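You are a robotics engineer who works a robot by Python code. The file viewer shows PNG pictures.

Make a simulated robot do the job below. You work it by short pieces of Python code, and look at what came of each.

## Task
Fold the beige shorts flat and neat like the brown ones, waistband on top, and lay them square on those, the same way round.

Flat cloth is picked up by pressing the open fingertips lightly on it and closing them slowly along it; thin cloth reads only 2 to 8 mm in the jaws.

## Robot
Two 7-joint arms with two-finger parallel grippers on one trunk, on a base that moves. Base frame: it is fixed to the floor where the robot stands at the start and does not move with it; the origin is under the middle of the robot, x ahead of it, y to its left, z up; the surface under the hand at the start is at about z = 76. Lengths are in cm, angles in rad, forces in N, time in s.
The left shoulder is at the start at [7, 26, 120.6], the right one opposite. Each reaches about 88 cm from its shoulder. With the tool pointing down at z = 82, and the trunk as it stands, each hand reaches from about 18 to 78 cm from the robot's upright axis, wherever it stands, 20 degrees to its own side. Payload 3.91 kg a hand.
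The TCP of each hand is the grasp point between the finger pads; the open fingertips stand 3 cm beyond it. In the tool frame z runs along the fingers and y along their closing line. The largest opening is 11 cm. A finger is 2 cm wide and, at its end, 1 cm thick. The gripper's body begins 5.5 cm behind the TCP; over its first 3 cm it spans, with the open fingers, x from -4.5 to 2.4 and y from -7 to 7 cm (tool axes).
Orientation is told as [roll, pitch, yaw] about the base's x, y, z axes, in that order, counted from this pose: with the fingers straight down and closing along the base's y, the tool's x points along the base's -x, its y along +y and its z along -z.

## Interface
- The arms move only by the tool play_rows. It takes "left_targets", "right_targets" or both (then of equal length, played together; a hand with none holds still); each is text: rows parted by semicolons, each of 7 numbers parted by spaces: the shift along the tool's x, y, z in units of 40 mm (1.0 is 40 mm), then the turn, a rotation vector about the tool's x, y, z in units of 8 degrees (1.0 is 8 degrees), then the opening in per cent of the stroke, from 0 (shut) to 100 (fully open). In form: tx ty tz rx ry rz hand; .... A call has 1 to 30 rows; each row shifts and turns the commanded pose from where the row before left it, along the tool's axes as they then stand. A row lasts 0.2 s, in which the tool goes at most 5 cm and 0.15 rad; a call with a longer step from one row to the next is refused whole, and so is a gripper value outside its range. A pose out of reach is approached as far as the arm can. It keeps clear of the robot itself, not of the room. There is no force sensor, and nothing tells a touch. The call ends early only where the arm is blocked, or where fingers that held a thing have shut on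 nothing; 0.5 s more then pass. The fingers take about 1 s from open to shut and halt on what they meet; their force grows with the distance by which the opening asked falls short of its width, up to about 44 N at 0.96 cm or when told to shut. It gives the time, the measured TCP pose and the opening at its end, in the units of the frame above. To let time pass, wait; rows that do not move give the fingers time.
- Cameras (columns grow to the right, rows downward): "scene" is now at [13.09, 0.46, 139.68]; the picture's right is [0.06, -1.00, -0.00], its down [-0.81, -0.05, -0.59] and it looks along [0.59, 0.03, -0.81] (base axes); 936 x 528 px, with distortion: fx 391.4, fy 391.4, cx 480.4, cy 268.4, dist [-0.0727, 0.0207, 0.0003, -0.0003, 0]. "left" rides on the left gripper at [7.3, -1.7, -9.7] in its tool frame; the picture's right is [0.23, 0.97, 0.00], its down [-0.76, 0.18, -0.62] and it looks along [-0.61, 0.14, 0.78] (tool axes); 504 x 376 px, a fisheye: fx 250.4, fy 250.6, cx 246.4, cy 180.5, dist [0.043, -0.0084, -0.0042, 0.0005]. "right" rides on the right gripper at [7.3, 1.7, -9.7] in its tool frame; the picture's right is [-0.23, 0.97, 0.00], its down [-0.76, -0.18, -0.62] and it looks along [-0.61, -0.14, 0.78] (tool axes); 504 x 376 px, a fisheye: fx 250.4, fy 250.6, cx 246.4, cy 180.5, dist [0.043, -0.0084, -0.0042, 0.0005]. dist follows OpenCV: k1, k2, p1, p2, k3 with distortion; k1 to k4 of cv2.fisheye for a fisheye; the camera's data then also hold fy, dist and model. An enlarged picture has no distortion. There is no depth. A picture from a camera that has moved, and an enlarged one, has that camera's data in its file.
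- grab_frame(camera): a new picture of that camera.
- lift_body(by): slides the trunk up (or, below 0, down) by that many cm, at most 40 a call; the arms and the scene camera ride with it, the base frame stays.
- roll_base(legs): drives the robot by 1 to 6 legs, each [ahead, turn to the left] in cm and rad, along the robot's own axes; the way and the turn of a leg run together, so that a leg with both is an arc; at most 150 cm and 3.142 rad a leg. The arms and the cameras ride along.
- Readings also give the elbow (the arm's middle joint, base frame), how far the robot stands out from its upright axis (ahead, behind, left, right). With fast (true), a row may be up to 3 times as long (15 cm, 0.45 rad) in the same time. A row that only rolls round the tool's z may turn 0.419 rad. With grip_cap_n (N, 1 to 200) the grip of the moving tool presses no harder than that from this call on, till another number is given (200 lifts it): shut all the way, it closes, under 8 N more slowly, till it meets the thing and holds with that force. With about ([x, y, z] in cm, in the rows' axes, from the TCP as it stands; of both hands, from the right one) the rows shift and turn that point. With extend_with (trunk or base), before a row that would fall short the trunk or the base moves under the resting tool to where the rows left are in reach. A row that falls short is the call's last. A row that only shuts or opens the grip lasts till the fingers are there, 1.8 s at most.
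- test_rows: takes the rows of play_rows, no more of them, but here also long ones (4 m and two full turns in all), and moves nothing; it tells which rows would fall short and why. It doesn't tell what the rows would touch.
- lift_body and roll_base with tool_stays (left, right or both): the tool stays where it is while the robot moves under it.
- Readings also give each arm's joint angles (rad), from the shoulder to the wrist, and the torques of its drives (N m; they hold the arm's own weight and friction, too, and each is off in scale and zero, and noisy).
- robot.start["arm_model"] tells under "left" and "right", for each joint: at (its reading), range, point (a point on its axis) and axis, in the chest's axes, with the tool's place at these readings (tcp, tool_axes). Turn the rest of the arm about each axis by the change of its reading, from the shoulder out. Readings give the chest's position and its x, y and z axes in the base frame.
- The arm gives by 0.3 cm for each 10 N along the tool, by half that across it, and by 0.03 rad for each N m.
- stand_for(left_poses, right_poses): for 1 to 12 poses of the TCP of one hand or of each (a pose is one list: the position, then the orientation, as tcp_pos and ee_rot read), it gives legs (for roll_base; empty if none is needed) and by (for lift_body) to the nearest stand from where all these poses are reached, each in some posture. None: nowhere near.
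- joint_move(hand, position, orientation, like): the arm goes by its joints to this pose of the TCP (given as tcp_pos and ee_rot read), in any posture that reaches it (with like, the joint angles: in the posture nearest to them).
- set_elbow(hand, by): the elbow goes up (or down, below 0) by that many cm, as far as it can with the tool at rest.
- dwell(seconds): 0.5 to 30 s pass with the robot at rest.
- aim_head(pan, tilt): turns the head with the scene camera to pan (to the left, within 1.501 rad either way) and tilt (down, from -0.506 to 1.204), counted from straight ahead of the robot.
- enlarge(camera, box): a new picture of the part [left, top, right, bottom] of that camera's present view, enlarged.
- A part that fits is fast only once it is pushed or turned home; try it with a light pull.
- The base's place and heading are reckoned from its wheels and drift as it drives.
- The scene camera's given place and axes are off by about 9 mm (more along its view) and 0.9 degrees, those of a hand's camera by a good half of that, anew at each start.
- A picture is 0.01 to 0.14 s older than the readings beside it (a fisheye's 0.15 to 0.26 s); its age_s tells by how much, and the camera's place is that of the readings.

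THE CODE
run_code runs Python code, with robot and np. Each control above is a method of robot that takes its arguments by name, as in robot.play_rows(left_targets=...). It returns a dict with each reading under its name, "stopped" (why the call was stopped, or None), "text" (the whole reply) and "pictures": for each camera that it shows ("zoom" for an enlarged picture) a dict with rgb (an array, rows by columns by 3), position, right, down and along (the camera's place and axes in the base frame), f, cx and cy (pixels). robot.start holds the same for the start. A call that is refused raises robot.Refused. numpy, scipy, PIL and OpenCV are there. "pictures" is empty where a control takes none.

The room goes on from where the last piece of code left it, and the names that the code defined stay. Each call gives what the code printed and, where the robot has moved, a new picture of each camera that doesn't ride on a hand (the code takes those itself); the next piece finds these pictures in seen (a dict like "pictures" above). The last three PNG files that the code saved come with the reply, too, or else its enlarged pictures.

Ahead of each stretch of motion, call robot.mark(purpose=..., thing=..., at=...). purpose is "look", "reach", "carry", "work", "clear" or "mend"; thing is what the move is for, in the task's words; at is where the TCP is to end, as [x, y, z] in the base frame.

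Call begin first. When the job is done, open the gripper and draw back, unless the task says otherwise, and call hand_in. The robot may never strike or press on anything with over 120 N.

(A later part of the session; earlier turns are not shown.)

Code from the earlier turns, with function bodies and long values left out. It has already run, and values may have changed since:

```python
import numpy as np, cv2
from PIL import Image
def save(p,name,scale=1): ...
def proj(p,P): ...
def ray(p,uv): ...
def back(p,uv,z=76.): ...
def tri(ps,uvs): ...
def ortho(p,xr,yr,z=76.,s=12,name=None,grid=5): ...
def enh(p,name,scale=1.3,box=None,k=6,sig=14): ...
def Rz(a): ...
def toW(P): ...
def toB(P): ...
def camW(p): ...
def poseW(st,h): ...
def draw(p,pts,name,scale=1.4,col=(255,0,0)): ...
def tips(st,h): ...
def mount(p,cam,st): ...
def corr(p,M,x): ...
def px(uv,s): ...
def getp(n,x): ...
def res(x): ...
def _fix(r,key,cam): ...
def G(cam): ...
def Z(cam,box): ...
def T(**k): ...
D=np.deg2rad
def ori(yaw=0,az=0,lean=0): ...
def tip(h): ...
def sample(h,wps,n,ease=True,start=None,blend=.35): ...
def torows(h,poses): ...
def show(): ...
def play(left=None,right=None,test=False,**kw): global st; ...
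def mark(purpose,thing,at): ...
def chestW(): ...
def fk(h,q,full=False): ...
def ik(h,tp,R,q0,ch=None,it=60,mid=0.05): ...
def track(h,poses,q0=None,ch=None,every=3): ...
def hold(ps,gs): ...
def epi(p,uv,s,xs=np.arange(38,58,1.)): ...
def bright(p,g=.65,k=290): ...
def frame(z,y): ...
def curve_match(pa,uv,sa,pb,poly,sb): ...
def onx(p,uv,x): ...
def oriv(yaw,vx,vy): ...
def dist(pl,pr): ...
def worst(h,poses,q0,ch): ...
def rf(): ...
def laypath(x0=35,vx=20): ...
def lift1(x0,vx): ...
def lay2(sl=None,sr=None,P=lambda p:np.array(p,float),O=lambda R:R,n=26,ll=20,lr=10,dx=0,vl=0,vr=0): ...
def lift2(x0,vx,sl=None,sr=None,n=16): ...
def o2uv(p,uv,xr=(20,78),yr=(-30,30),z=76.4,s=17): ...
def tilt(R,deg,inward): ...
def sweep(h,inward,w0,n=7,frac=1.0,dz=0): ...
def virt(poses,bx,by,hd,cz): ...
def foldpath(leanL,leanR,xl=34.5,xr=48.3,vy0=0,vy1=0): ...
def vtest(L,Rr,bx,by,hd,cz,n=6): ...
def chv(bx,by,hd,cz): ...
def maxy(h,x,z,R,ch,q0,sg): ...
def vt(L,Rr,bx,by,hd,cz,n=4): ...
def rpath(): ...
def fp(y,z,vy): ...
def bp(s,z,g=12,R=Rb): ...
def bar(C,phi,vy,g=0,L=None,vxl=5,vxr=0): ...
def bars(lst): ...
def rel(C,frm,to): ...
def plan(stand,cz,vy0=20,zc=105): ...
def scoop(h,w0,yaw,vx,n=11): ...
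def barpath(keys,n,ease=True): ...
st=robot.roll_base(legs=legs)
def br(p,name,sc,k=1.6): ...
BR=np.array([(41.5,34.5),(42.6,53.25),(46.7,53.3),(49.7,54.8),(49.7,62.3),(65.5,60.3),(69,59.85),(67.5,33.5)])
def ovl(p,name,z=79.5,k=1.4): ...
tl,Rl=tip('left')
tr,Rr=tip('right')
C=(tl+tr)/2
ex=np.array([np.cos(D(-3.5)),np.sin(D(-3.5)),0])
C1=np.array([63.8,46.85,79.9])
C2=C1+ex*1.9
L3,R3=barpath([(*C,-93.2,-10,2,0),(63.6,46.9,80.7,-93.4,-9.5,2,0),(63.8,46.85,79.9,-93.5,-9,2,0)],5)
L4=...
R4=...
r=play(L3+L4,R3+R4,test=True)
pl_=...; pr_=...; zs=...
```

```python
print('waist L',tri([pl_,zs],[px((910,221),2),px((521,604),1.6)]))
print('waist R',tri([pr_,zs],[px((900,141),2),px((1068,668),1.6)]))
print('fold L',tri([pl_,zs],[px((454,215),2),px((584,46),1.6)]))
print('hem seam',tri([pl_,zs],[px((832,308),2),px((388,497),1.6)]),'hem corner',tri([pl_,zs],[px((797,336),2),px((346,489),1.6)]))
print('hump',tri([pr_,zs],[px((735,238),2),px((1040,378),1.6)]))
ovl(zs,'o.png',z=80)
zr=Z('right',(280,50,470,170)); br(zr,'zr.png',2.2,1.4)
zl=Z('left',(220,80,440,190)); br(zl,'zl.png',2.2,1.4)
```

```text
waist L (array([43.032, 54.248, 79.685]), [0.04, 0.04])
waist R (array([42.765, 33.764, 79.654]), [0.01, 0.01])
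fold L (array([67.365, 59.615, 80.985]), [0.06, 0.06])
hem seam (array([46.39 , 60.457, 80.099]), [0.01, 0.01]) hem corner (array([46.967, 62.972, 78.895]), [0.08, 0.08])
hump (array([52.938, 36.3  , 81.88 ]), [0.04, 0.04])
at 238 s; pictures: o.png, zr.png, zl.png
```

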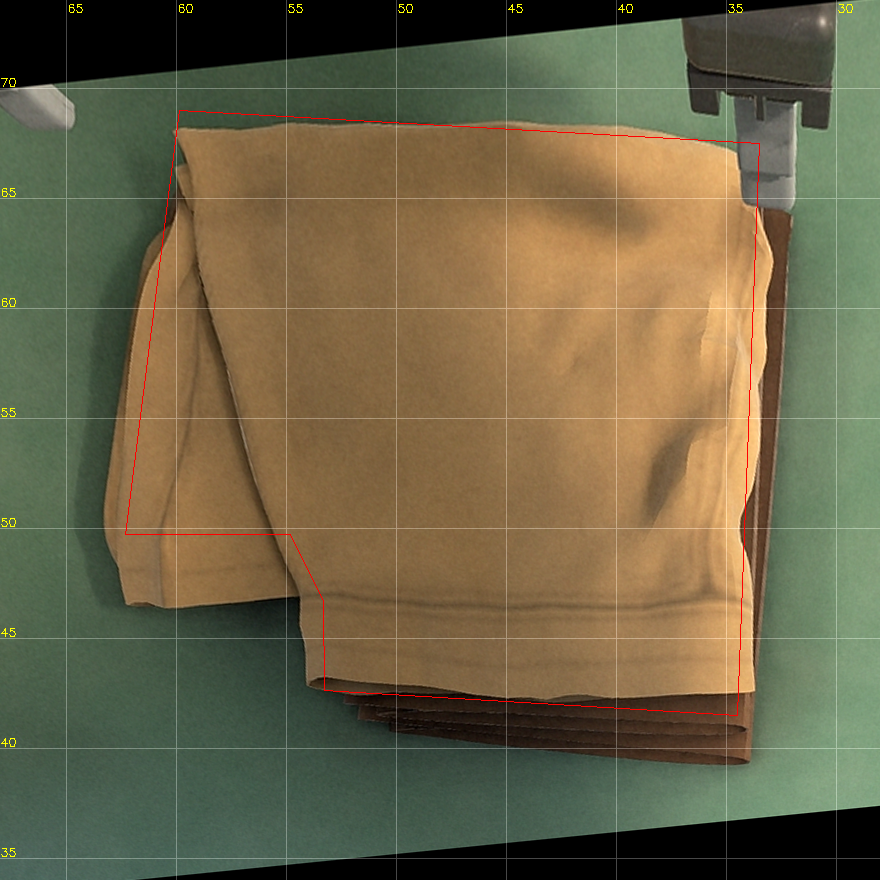

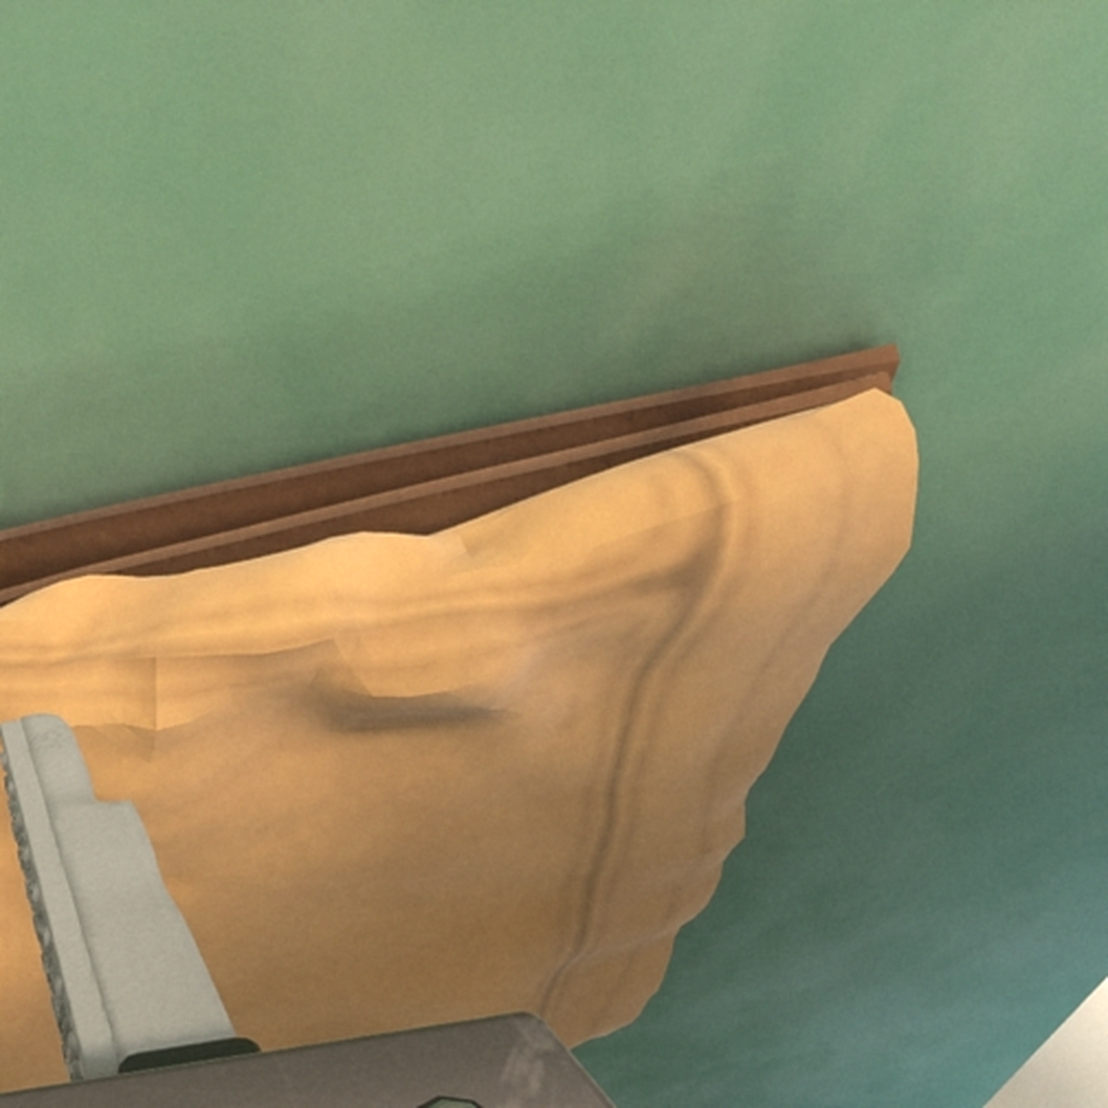

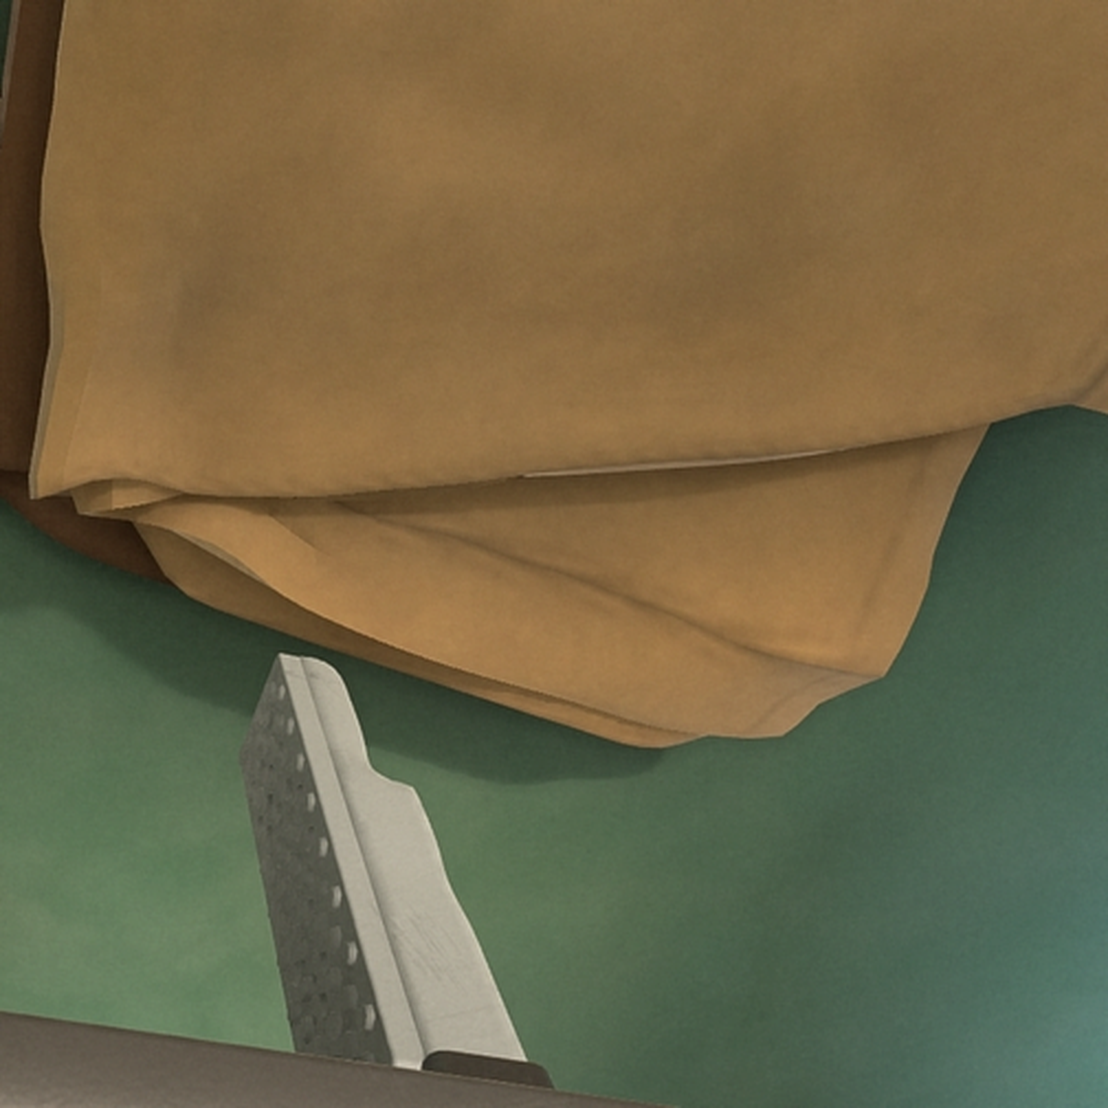

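```python
# fold roll: circle in the x-z plane tangent to the scene and hand camera silhouettes, resting on the brown top
from scipy.optimize import least_squares
def sil(p,uvs,s,y):
    R_=ray(p,px(uvs,s)); o=p['position']; P_=o+R_*((80.5-o[2])/R_[:,2])[:,None]
    i=np.argsort(P_[:,1]); x=np.interp(y,P_[i,1],P_[i,0]); d=np.array([x-o[0],80.5-o[2]]); d/=np.linalg.norm(d); n=np.array([-d[1],d[0]]); return np.array([x,80.5]),n
sS=[(600,47),(700,51),(800,61),(920,67),(1030,81),(1130,108)]
sR=[(432,255),(435,290),(446,335),(470,390),(497,455)]; sL=[(455,205),(464,150),(460,100),(467,50),(477,2)]
for y,pp,ss in [(35.5,pr_,sR),(38,pr_,sR),(41,pr_,sR),(45,pr_,sR),(52,pl_,sL),(56,pl_,sL),(59,pl_,sL)]:
    a,na=sil(zs,sS,1.6,y); b,nb=sil(pp,ss,2,y)
    f=lambda v:[(a-[v[0],78.65+v[1]])@na-v[1],(b-[v[0],78.65+v[1]])@nb-v[1]]
    v=least_squares(f,[66,1.5]).x; print(y,'nose x %.1f'%(v[0]+v[1]),'top z %.1f'%(78.65+2*v[1]))
poly=[(552,503),(640,508),(720,527),(830,540),(940,552),(1030,548),(1080,565)]
for uv in [(724,500),(690,600),(640,690),(612,800),(590,900),(550,1000)]: print('band seam',curve_match(zr,uv,2.2,zs,poly,1.6))
z4=Z('scene',(405,290,470,400)); br(z4,'z4.png',1.6,1.4)
z5=Z('scene',(270,340,350,410)); br(z5,'z5.png',1.6,1.6)
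```

```text
35.5 nose x 66.6 top z 82.4
38 nose x 67.2 top z 82.3
41 nose x 67.4 top z 82.7
45 nose x 67.6 top z 82.6
52 nose x 67.9 top z 81.5
56 nose x 67.6 top z 82.2
59 nose x 67.4 top z 82.2
band seam (array([46.17, 34.36, 81.24]), 0.01)
band seam (array([46.29, 36.37, 81.41]), 0.0)
band seam (array([46.18, 39.03, 80.67]), 0.0)
band seam (array([46.15, 42.18, 80.88]), 0.01)
band seam (array([46.09, 45.51, 81.2 ]), 0.01)
band seam (array([46.38, 49.66, 81.36]), 0.01)
at 238 s; pictures: z4.png, z5.png
```

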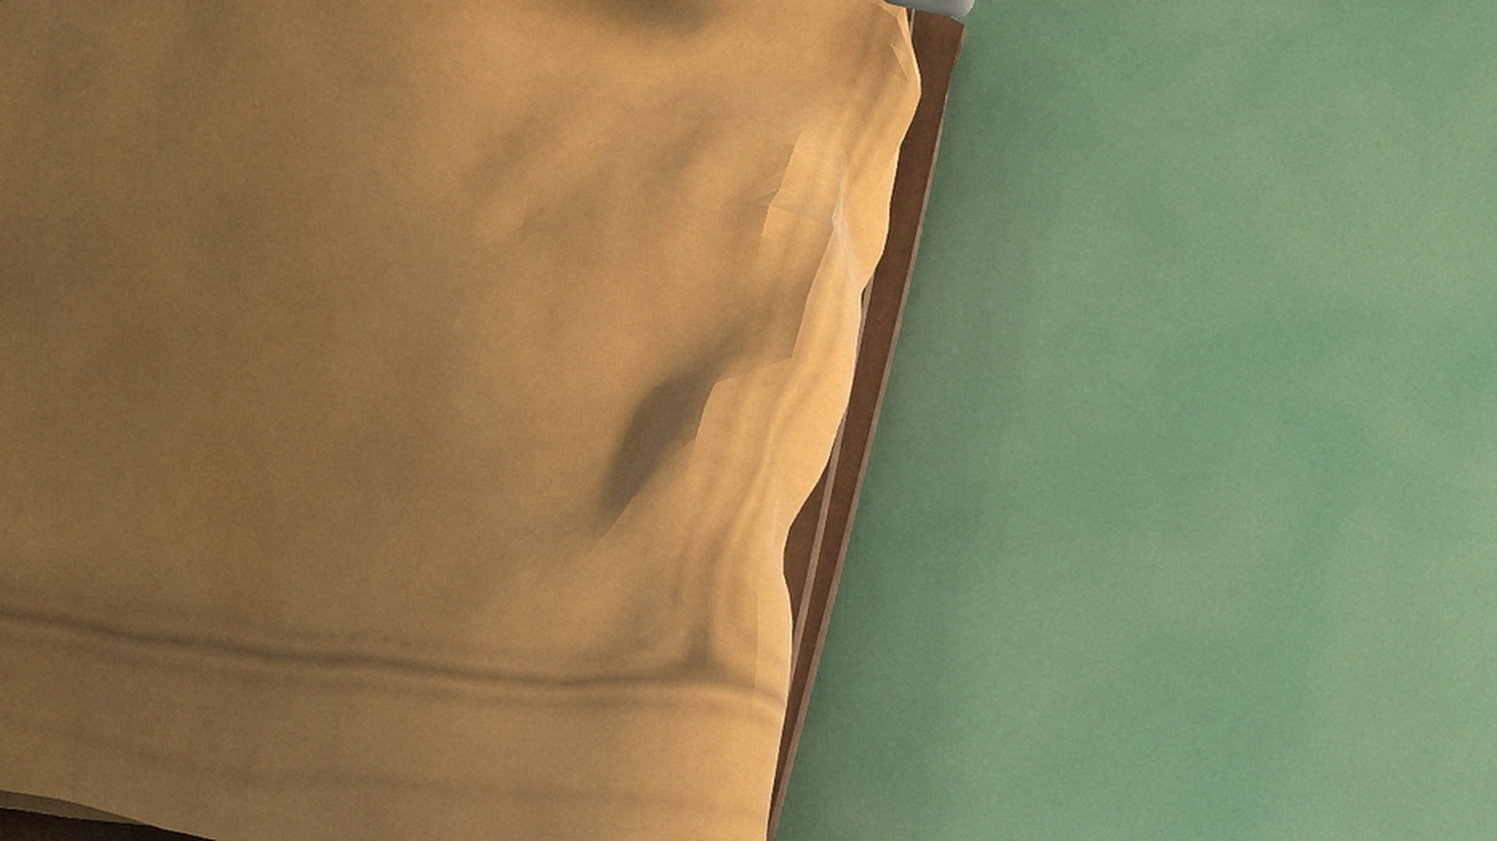

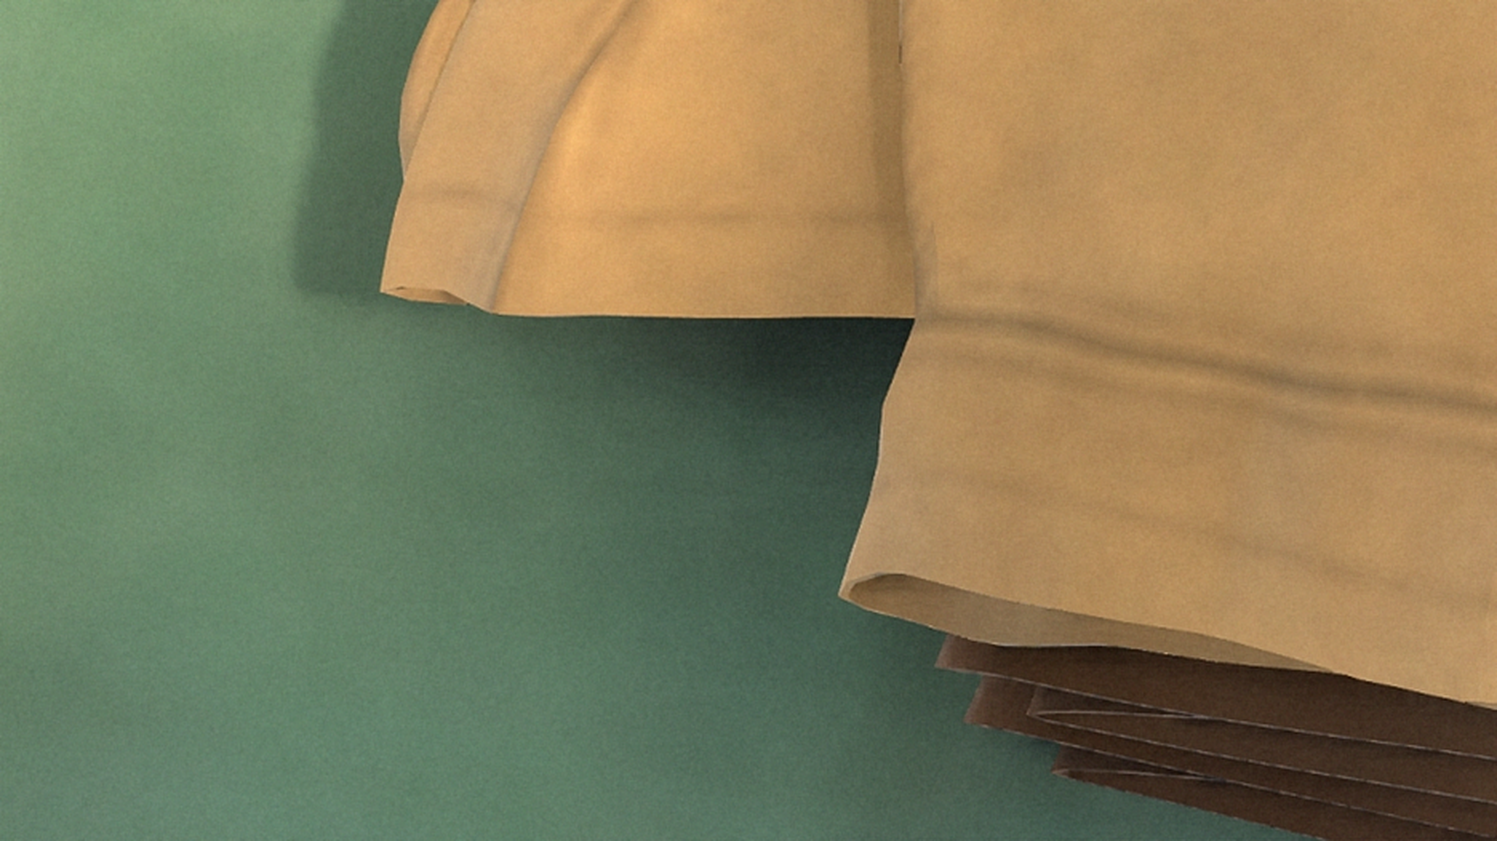

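```python
L=sample('left',[((52,66,92),oriv(-205,2,-6),70),((37,65,88),oriv(-130,0,-18),90),((31,59,81),oriv(-82,0,-28),100)],27)
r=play(left=L,test=True); track('left',L,every=5)
```

```text
left rows 27 max step [1.804 0.141]
every row is in reach
0 [65. 60. 89.] [ 1.66  0.25 -2.08  1.19 -1.04  0.31 -2.51] err 0.0 elbow [ 42.  69. 127.]
5 [58. 63. 91.] [ 1.66  0.48 -1.93  1.5  -1.16  0.15 -1.88] err 0.0 elbow [ 37.  76. 127.]
10 [50. 66. 91.] [ 1.66  0.7  -1.87  1.78 -1.22  0.09 -1.14] err 0.0 elbow [ 31.  81. 127.]
15 [42. 65. 89.] [ 1.59  0.89 -1.84  1.98 -1.18  0.09 -0.44] err 0.0 elbow [ 24.  85. 124.]
20 [35. 63. 86.] [ 1.43  1.06 -1.82  2.13 -1.07  0.03  0.19] err 0.0 elbow [ 18.  87. 121.]
25 [31. 59. 81.] [ 1.18  1.11 -1.78  2.16 -0.91 -0.04  0.67] err 0.0 elbow [ 15.  87. 117.]
26 [31. 59. 81.] [ 1.16  1.11 -1.77  2.16 -0.9  -0.05  0.7 ] err 0.0 elbow [ 15.  87. 116.]
at 238 s; pictures: scene
```

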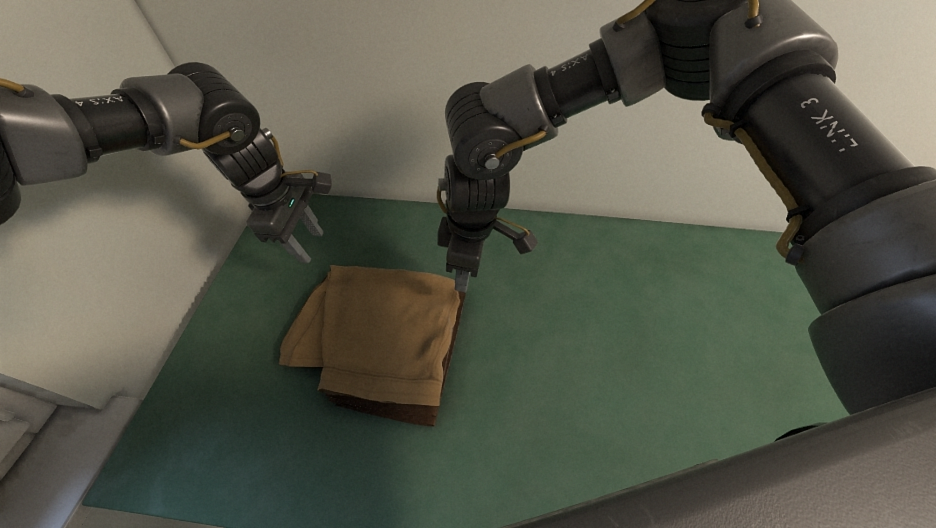

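```python
def camat(tp,R):
    p=dict(pl_); P0,R0_=poseW(st,'left'); M=R@R0_.T; P1=np.array(tp)-3*R[:,2]
    p['position']=P1+M@(pl_['position']-P0)
    for k in ('right','down','along'): p[k]=M@pl_[k]
    return p
E=np.array([[42.8,54,79],[42.5,49,79],[42.5,44,79],[42.5,39,79],[42.7,34,79]])
for tp,R in [((31,52,80),oriv(-70,0,-18)),((31,50,79.5),oriv(-60,3,-15)),((32,52,79.5),oriv(-55,6,-15))]:
    L=sample('left',[((52,62,92),oriv(-198,0,-2),70),((37,58,88),oriv(-118,0,-8),90),(tp,R,100)],30)
    p=camat(tp,R); print(tp,'cam',p['position'].round(1),(proj(p,E)*2).round(0).tolist())
    r=play(left=L,test=True); q=np.array(st['left_joint angles']); ys=[]
    for a in L: q,e,el=ik('left',a[0],a[1],q,it=20); ys.append(el[1])
    print('elbow max y',round(max(ys)),q.round(2))
```

```text
(31, 52, 80) cam [26.8 62.2 90.1] [[768.0, 403.0], [671.0, 443.0], [598.0, 475.0], [541.0, 498.0], [499.0, 516.0]]
left rows 30 max step [1.791 0.133]
every row is in reach
elbow max y 83 [ 1.21  0.82 -1.89  2.32 -0.99 -0.41  1.32]
(31, 50, 79.5) cam [25.1 58.8 90.1] [[773.0, 416.0], [666.0, 452.0], [580.0, 481.0], [510.0, 503.0], [458.0, 520.0]]
left rows 30 max step [1.786 0.139]
every row is in reach
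elbow max y 83 [ 1.2   0.72 -1.93  2.37 -1.02 -0.58  1.63]
(32, 52, 79.5) cam [25.  60.3 89.8] [[699.0, 426.0], [596.0, 453.0], [514.0, 476.0], [449.0, 493.0], [400.0, 507.0]]
left rows 30 max step [1.625 0.142]
every row is in reach
elbow max y 83 [ 1.18  0.81 -1.89  2.36 -0.98 -0.58  1.59]
at 238 s; pictures: scene
```

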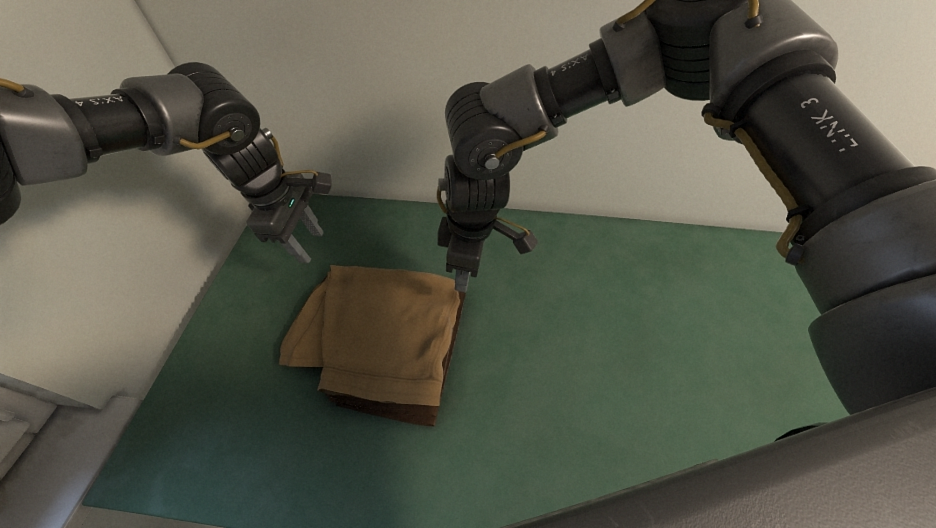

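```python
tp,R=(31,42,79.5),oriv(-82,0,-22)
p=camat(tp,R); print('cam',p['position'].round(1),(proj(p,E)*2).round(0).tolist())
L=sample('left',[((51,57,91),oriv(-205,0,-2),45),((35,50,87),oriv(-125,0,-12),45),(tp,R,45)],28)
r=play(left=L,test=True); q=np.array(st['left_joint angles']); ys=[]
for a in L: q,e,el=ik('left',a[0],a[1],q,it=20); ys.append(el[1])
print('elbow max y',round(max(ys)), 'min z over pile',min(a[0][2] for a in L if a[0][0]>38))
if 'every row' in r['text'] and max(ys)<84:
    mark('look','waistband of the beige shorts',np.array(tp)-3*R[:,2])
    play(left=L)
    pl_=G('left'); br(pl_,'l.png',2,1.4); zl=Z('left',(310,40,500,255)); br(zl,'zl.png',2.2,1.6)
```

```text
cam [28.2 53.6 88.6] [[1040.0, 206.0], [914.0, 294.0], [803.0, 366.0], [716.0, 417.0], [652.0, 454.0]]
left rows 28 max step [2.014 0.135]
every row is in reach
elbow max y 79 min z over pile 88.07941181626067
left tip [31.13 41.85 79.31] z [ 0.01 -0.38 -0.93] y [ 0.99  0.14 -0.05] w 4.94 q [1.145, 0.548, -1.916, 2.323, -0.951, -0.557, 1.326] tq [14.79, 0.51, 4.37, 3.45, 0.71, 0.16, -0.19]
right tip [62.97 32.01 87.99] z [ 0.05  0.1  -0.99] y [-1.    0.06 -0.04] w 4.95 q [1.728, 0.209, -2.131, 1.744, -0.944, -0.009, 1.918] tq [15.39, 1.54, 7.3, -1.46, 0.21, -0.12, -0.04]
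t 243.7 chest [ 11.1  23.4 125.1] stopped None
at 244 s; pictures: scene, l.png, zl.png
```

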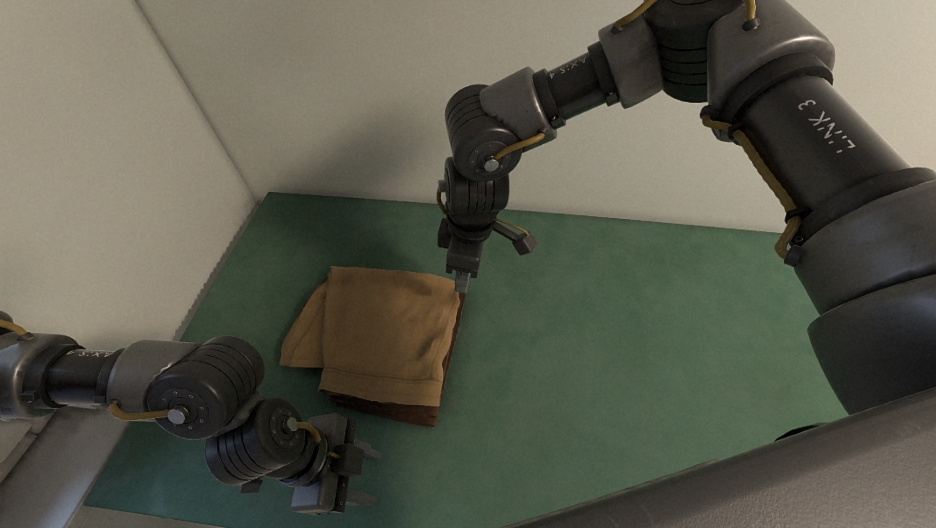

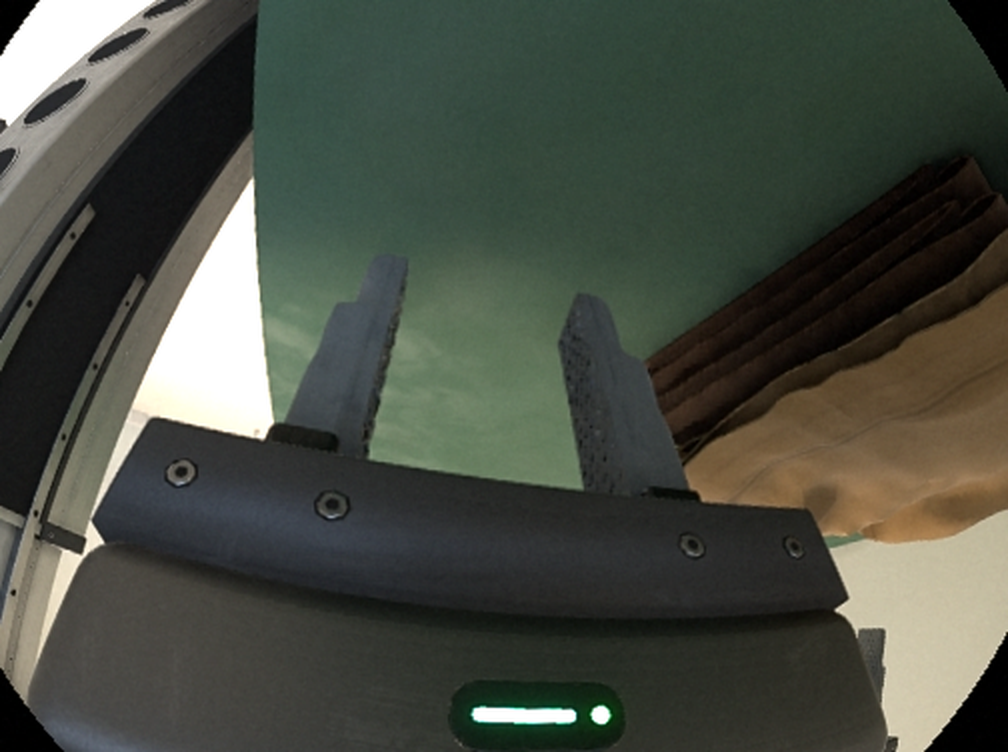

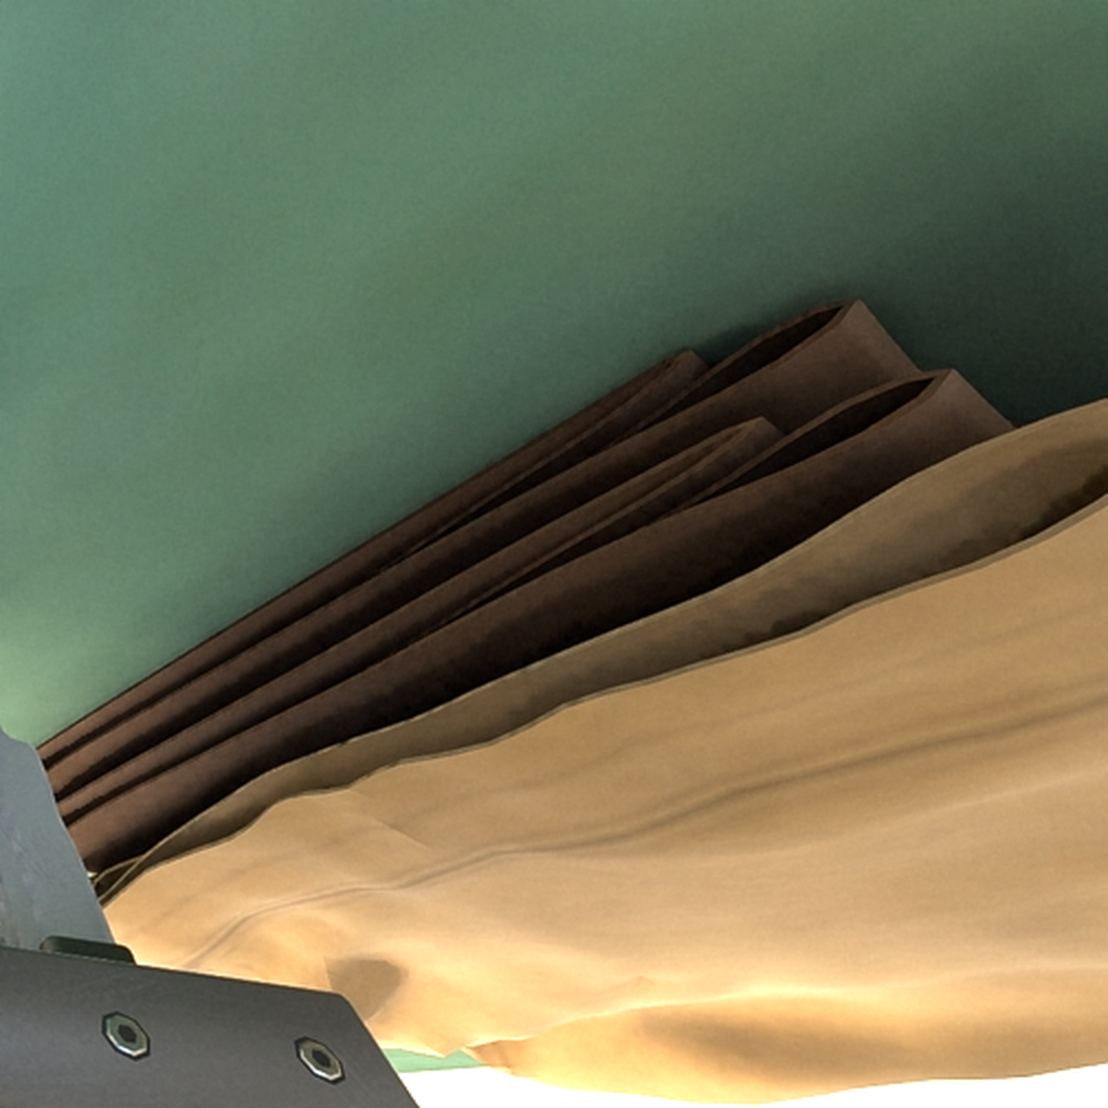

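```python
def gam(p,name,sc,g=.45):
    im=(np.clip(p['rgb']/255.,0,1)**g*255).astype(np.uint8); Image.fromarray(im).resize((int(im.shape[1]*sc),int(im.shape[0]*sc)),Image.LANCZOS).save(name)
za=Z('left',(325,170,405,245)); gam(za,'za.png',2)
zb2=Z('left',(420,85,504,175)); gam(zb2,'zb.png',2)
zc=Z('scene',(310,370,450,435)); gam(zc,'zc.png',1.6,.6)
```

```text
at 244 s; pictures: za.png, zb.png, zc.png
```

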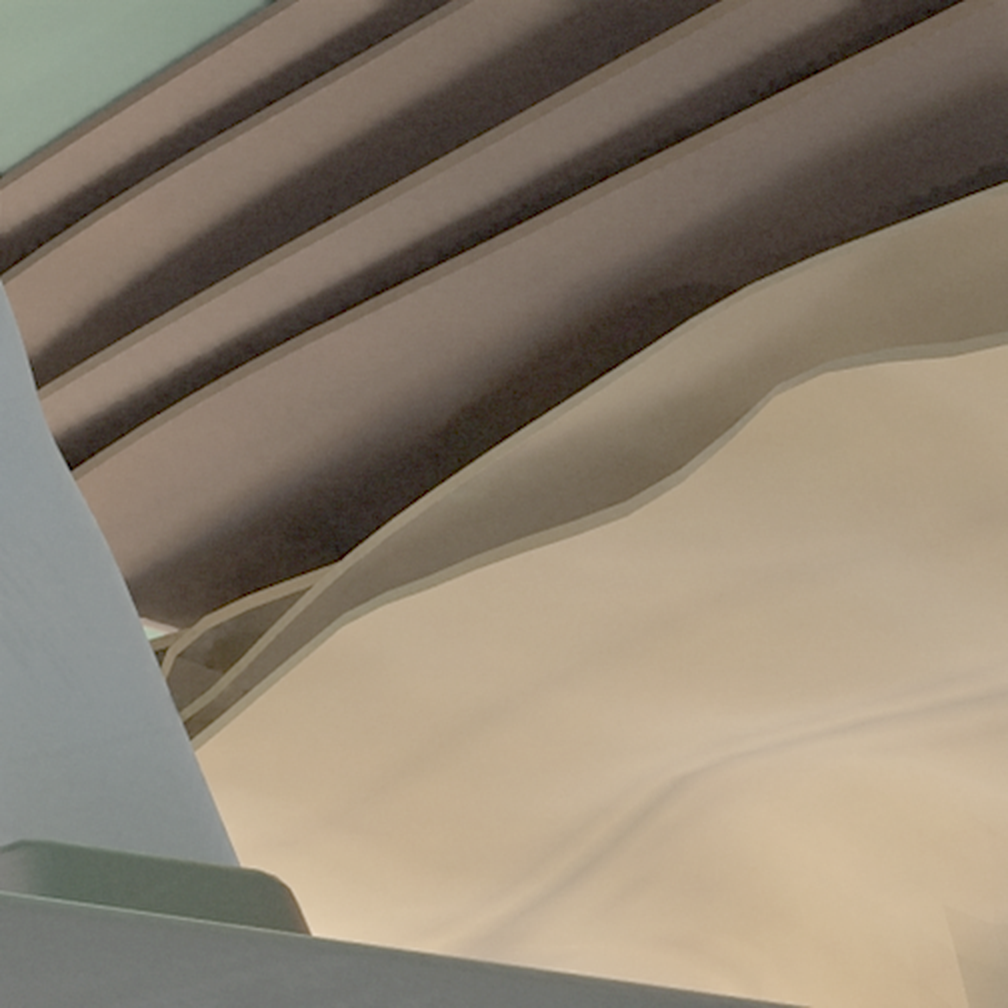

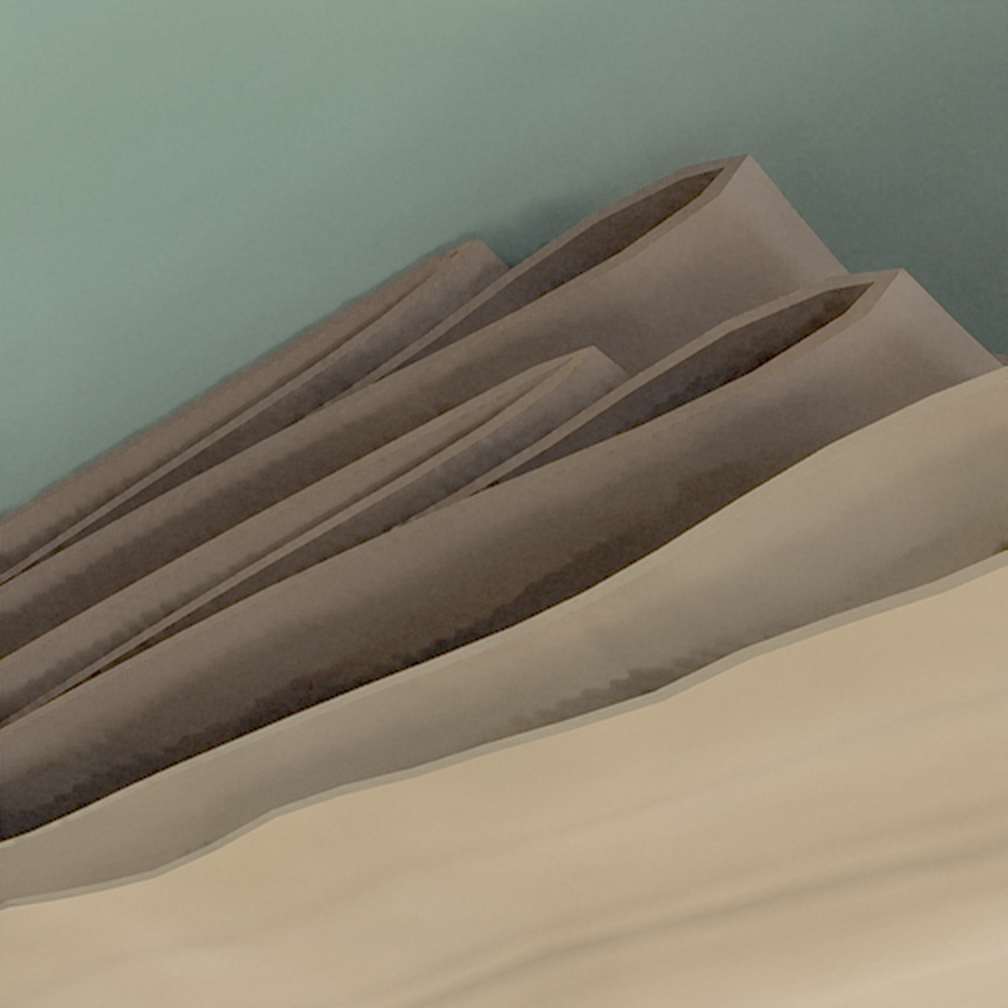

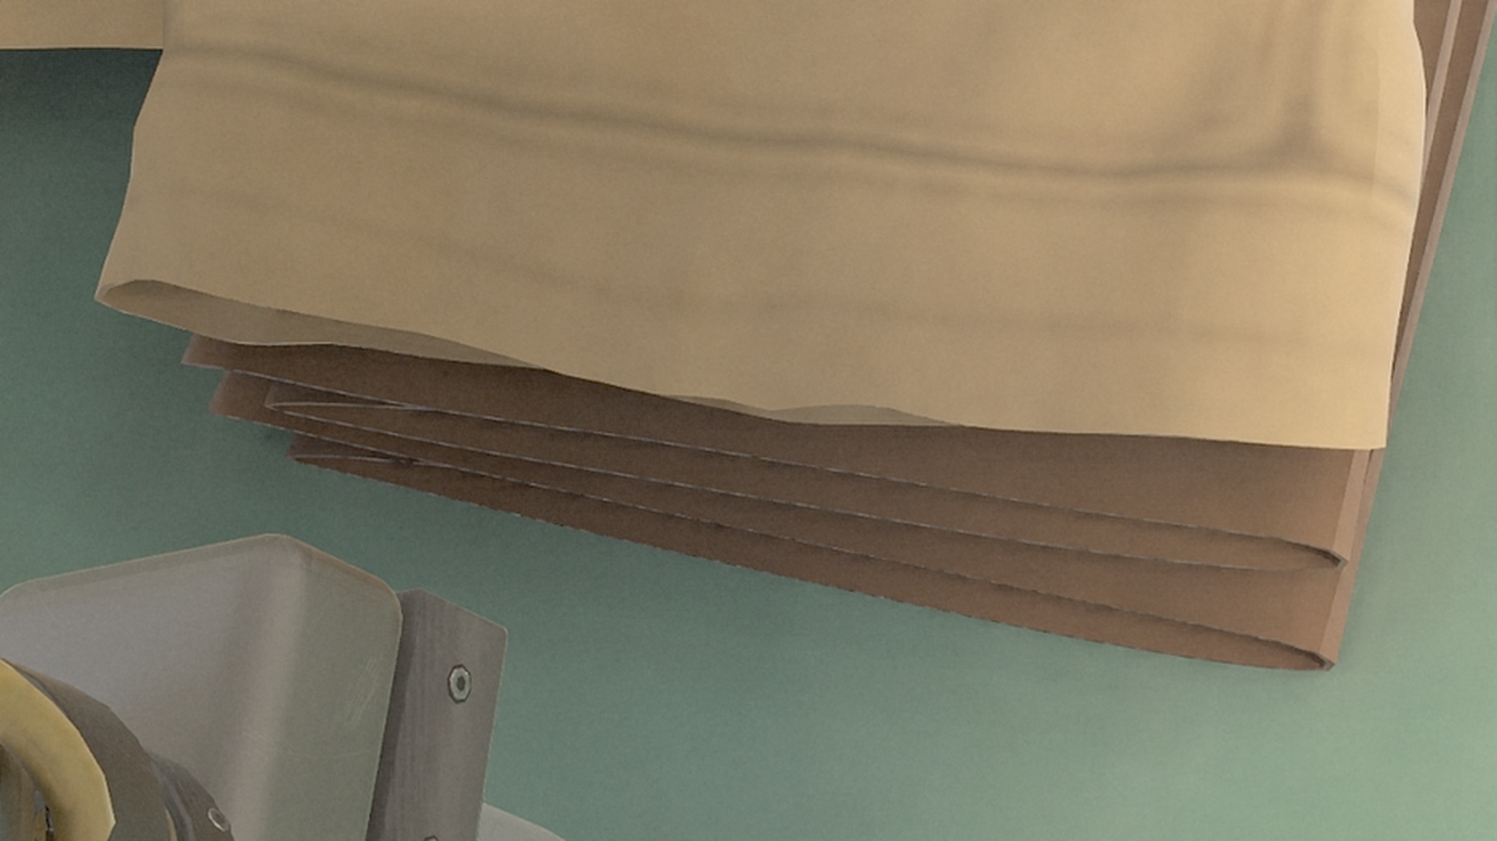

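```python
tp,R=(31.5,38.5,77.9),oriv(-72,0,-42)
p=camat(tp,R); print('cam',p['position'].round(1),(proj(p,E)*2).round(0).tolist())
low=min((np.array(tp)+R@np.array([x,y,z]))[2] for x,y,z in [(1,3.5,0),(1,-3.5,0),(-1,3.5,0),(-1,-3.5,0),(2.4,7,-8.5),(2.4,-7,-8.5),(10,-4,-12.7),(10,1,-12.7)]); print('lowest',low)
L=sample('left',[(tp,R,30)],7)
r=play(left=L,test=True); q=track('left',L,every=6)
if 'every row' in r['text'] and low>76.6:
    mark('look','waistband of the beige shorts',np.array(tp)-3*R[:,2])
    play(left=L)
    pl_=G('left'); gam(pl_,'l.png',2,.6)
    uv=proj(pl_,E); print(uv)
    za=Z('left',(uv[2,0]-55,uv[2,1]-55,uv[2,0]+45,uv[2,1]+45)); gam(za,'za.png',2.2)
    zb2=Z('left',(min(uv[0,0],500)-85,uv[0,1]-20,min(uv[0,0],500)+4,uv[0,1]+70)); gam(zb2,'zb.png',2.2)
```

```text
cam [27.5 52.1 82.9] [[1160.0, 469.0], [994.0, 469.0], [843.0, 464.0], [728.0, 457.0], [649.0, 452.0]]
lowest 76.53991442569533
left rows 7 max step [0.648 0.077]
every row is in reach
0 [31. 42. 79.] [ 1.12  0.57 -1.89  2.31 -0.93 -0.54  1.29] err 0.0 elbow [ 31.  77. 110.]
6 [32. 38. 78.] [ 0.87  0.73 -1.72  2.15 -0.68 -0.27  0.99] err 0.0 elbow [ 23.  79. 105.]
at 244 s; pictures: scene
```

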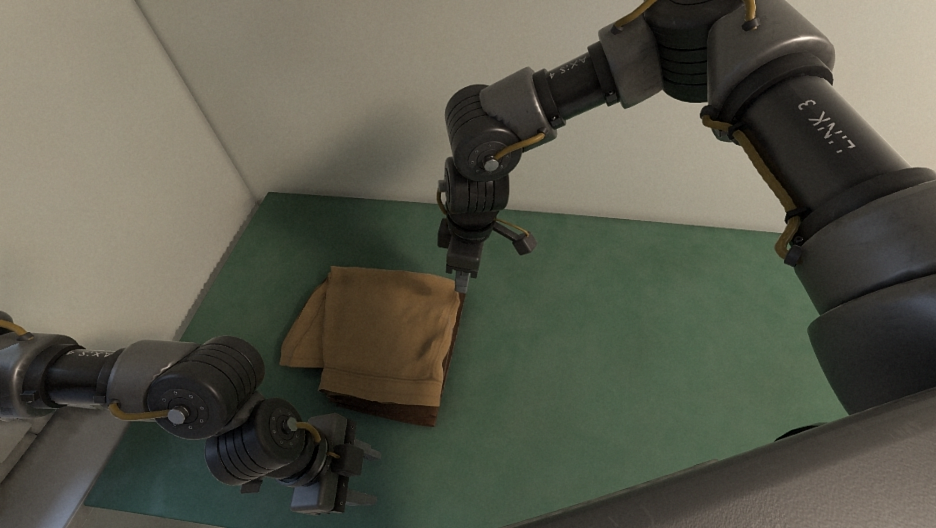

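```python
tp,R=(32,43,78.3),oriv(-76,0,-42)
p=camat(tp,R); print('cam',p['position'].round(1),(proj(p,E)*2).round(0).tolist())
low=min((np.array(tp)+R@np.array([x,y,z]))[2] for x,y,z in [(1,3.5,0),(1,-3.5,0),(-1,3.5,0),(-1,-3.5,0),(2.4,7,-8.5),(2.4,-7,-8.5),(10,-4,-12.7),(10,1,-12.7)]); print('lowest',low)
L=sample('left',[(tp,R,30)],7)
r=play(left=L,test=True); q,e,el=ik('left',tp,R,st['left_joint angles']); print(el)
if 'every row' in r['text'] and low>76.7 and el[1]<85:
    mark('look','waistband of the beige shorts',np.array(tp)-3*R[:,2])
    play(left=L)
    pl_=G('left'); gam(pl_,'l.png',2,.6)
    uv=proj(pl_,E); print(uv)
    za=Z('left',(uv[2,0]-55,uv[2,1]-55,uv[2,0]+45,uv[2,1]+45)); gam(za,'za.png',2.2)
    zb2=Z('left',(min(uv[0,0],500)-85,uv[0,1]-40,min(uv[0,0],500)+4,uv[0,1]+50)); gam(zb2,'zb.png',2.2)
```

```text
cam [28.5 56.8 83.1] [[1028.0, 426.0], [866.0, 429.0], [746.0, 431.0], [662.0, 431.0], [605.0, 431.0]]
lowest 77.08417472590021
left rows 7 max step [0.543 0.072]
every row is in reach
[ 21.323  82.024 108.553]
left tip [32.02 43.02 78.27] z [-0.   -0.67 -0.74] y [ 0.97  0.18 -0.16] w 3.31 q [0.969, 0.822, -1.806, 2.128, -0.628, -0.141, 0.871] tq [13.4, 2.8, 4.37, 3.38, 0.75, 0.56, -0.15]
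right tip [62.97 31.94 87.98] z [ 0.05  0.1  -0.99] y [-1.    0.06 -0.04] w 4.95 q [1.728, 0.211, -2.131, 1.745, -0.944, -0.009, 1.918] tq [15.46, 1.14, 7.29, -1.57, 0.2, -0.1, -0.05]
t 245.6 chest [ 11.1  23.4 125.1] stopped None
[[513.352 213.898]
 [432.233 215.336]
 [372.58  215.9  ]
 [330.758 215.562]
 [302.684 215.535]]
at 246 s; pictures: scene, l.png, za.png, zb.png
```

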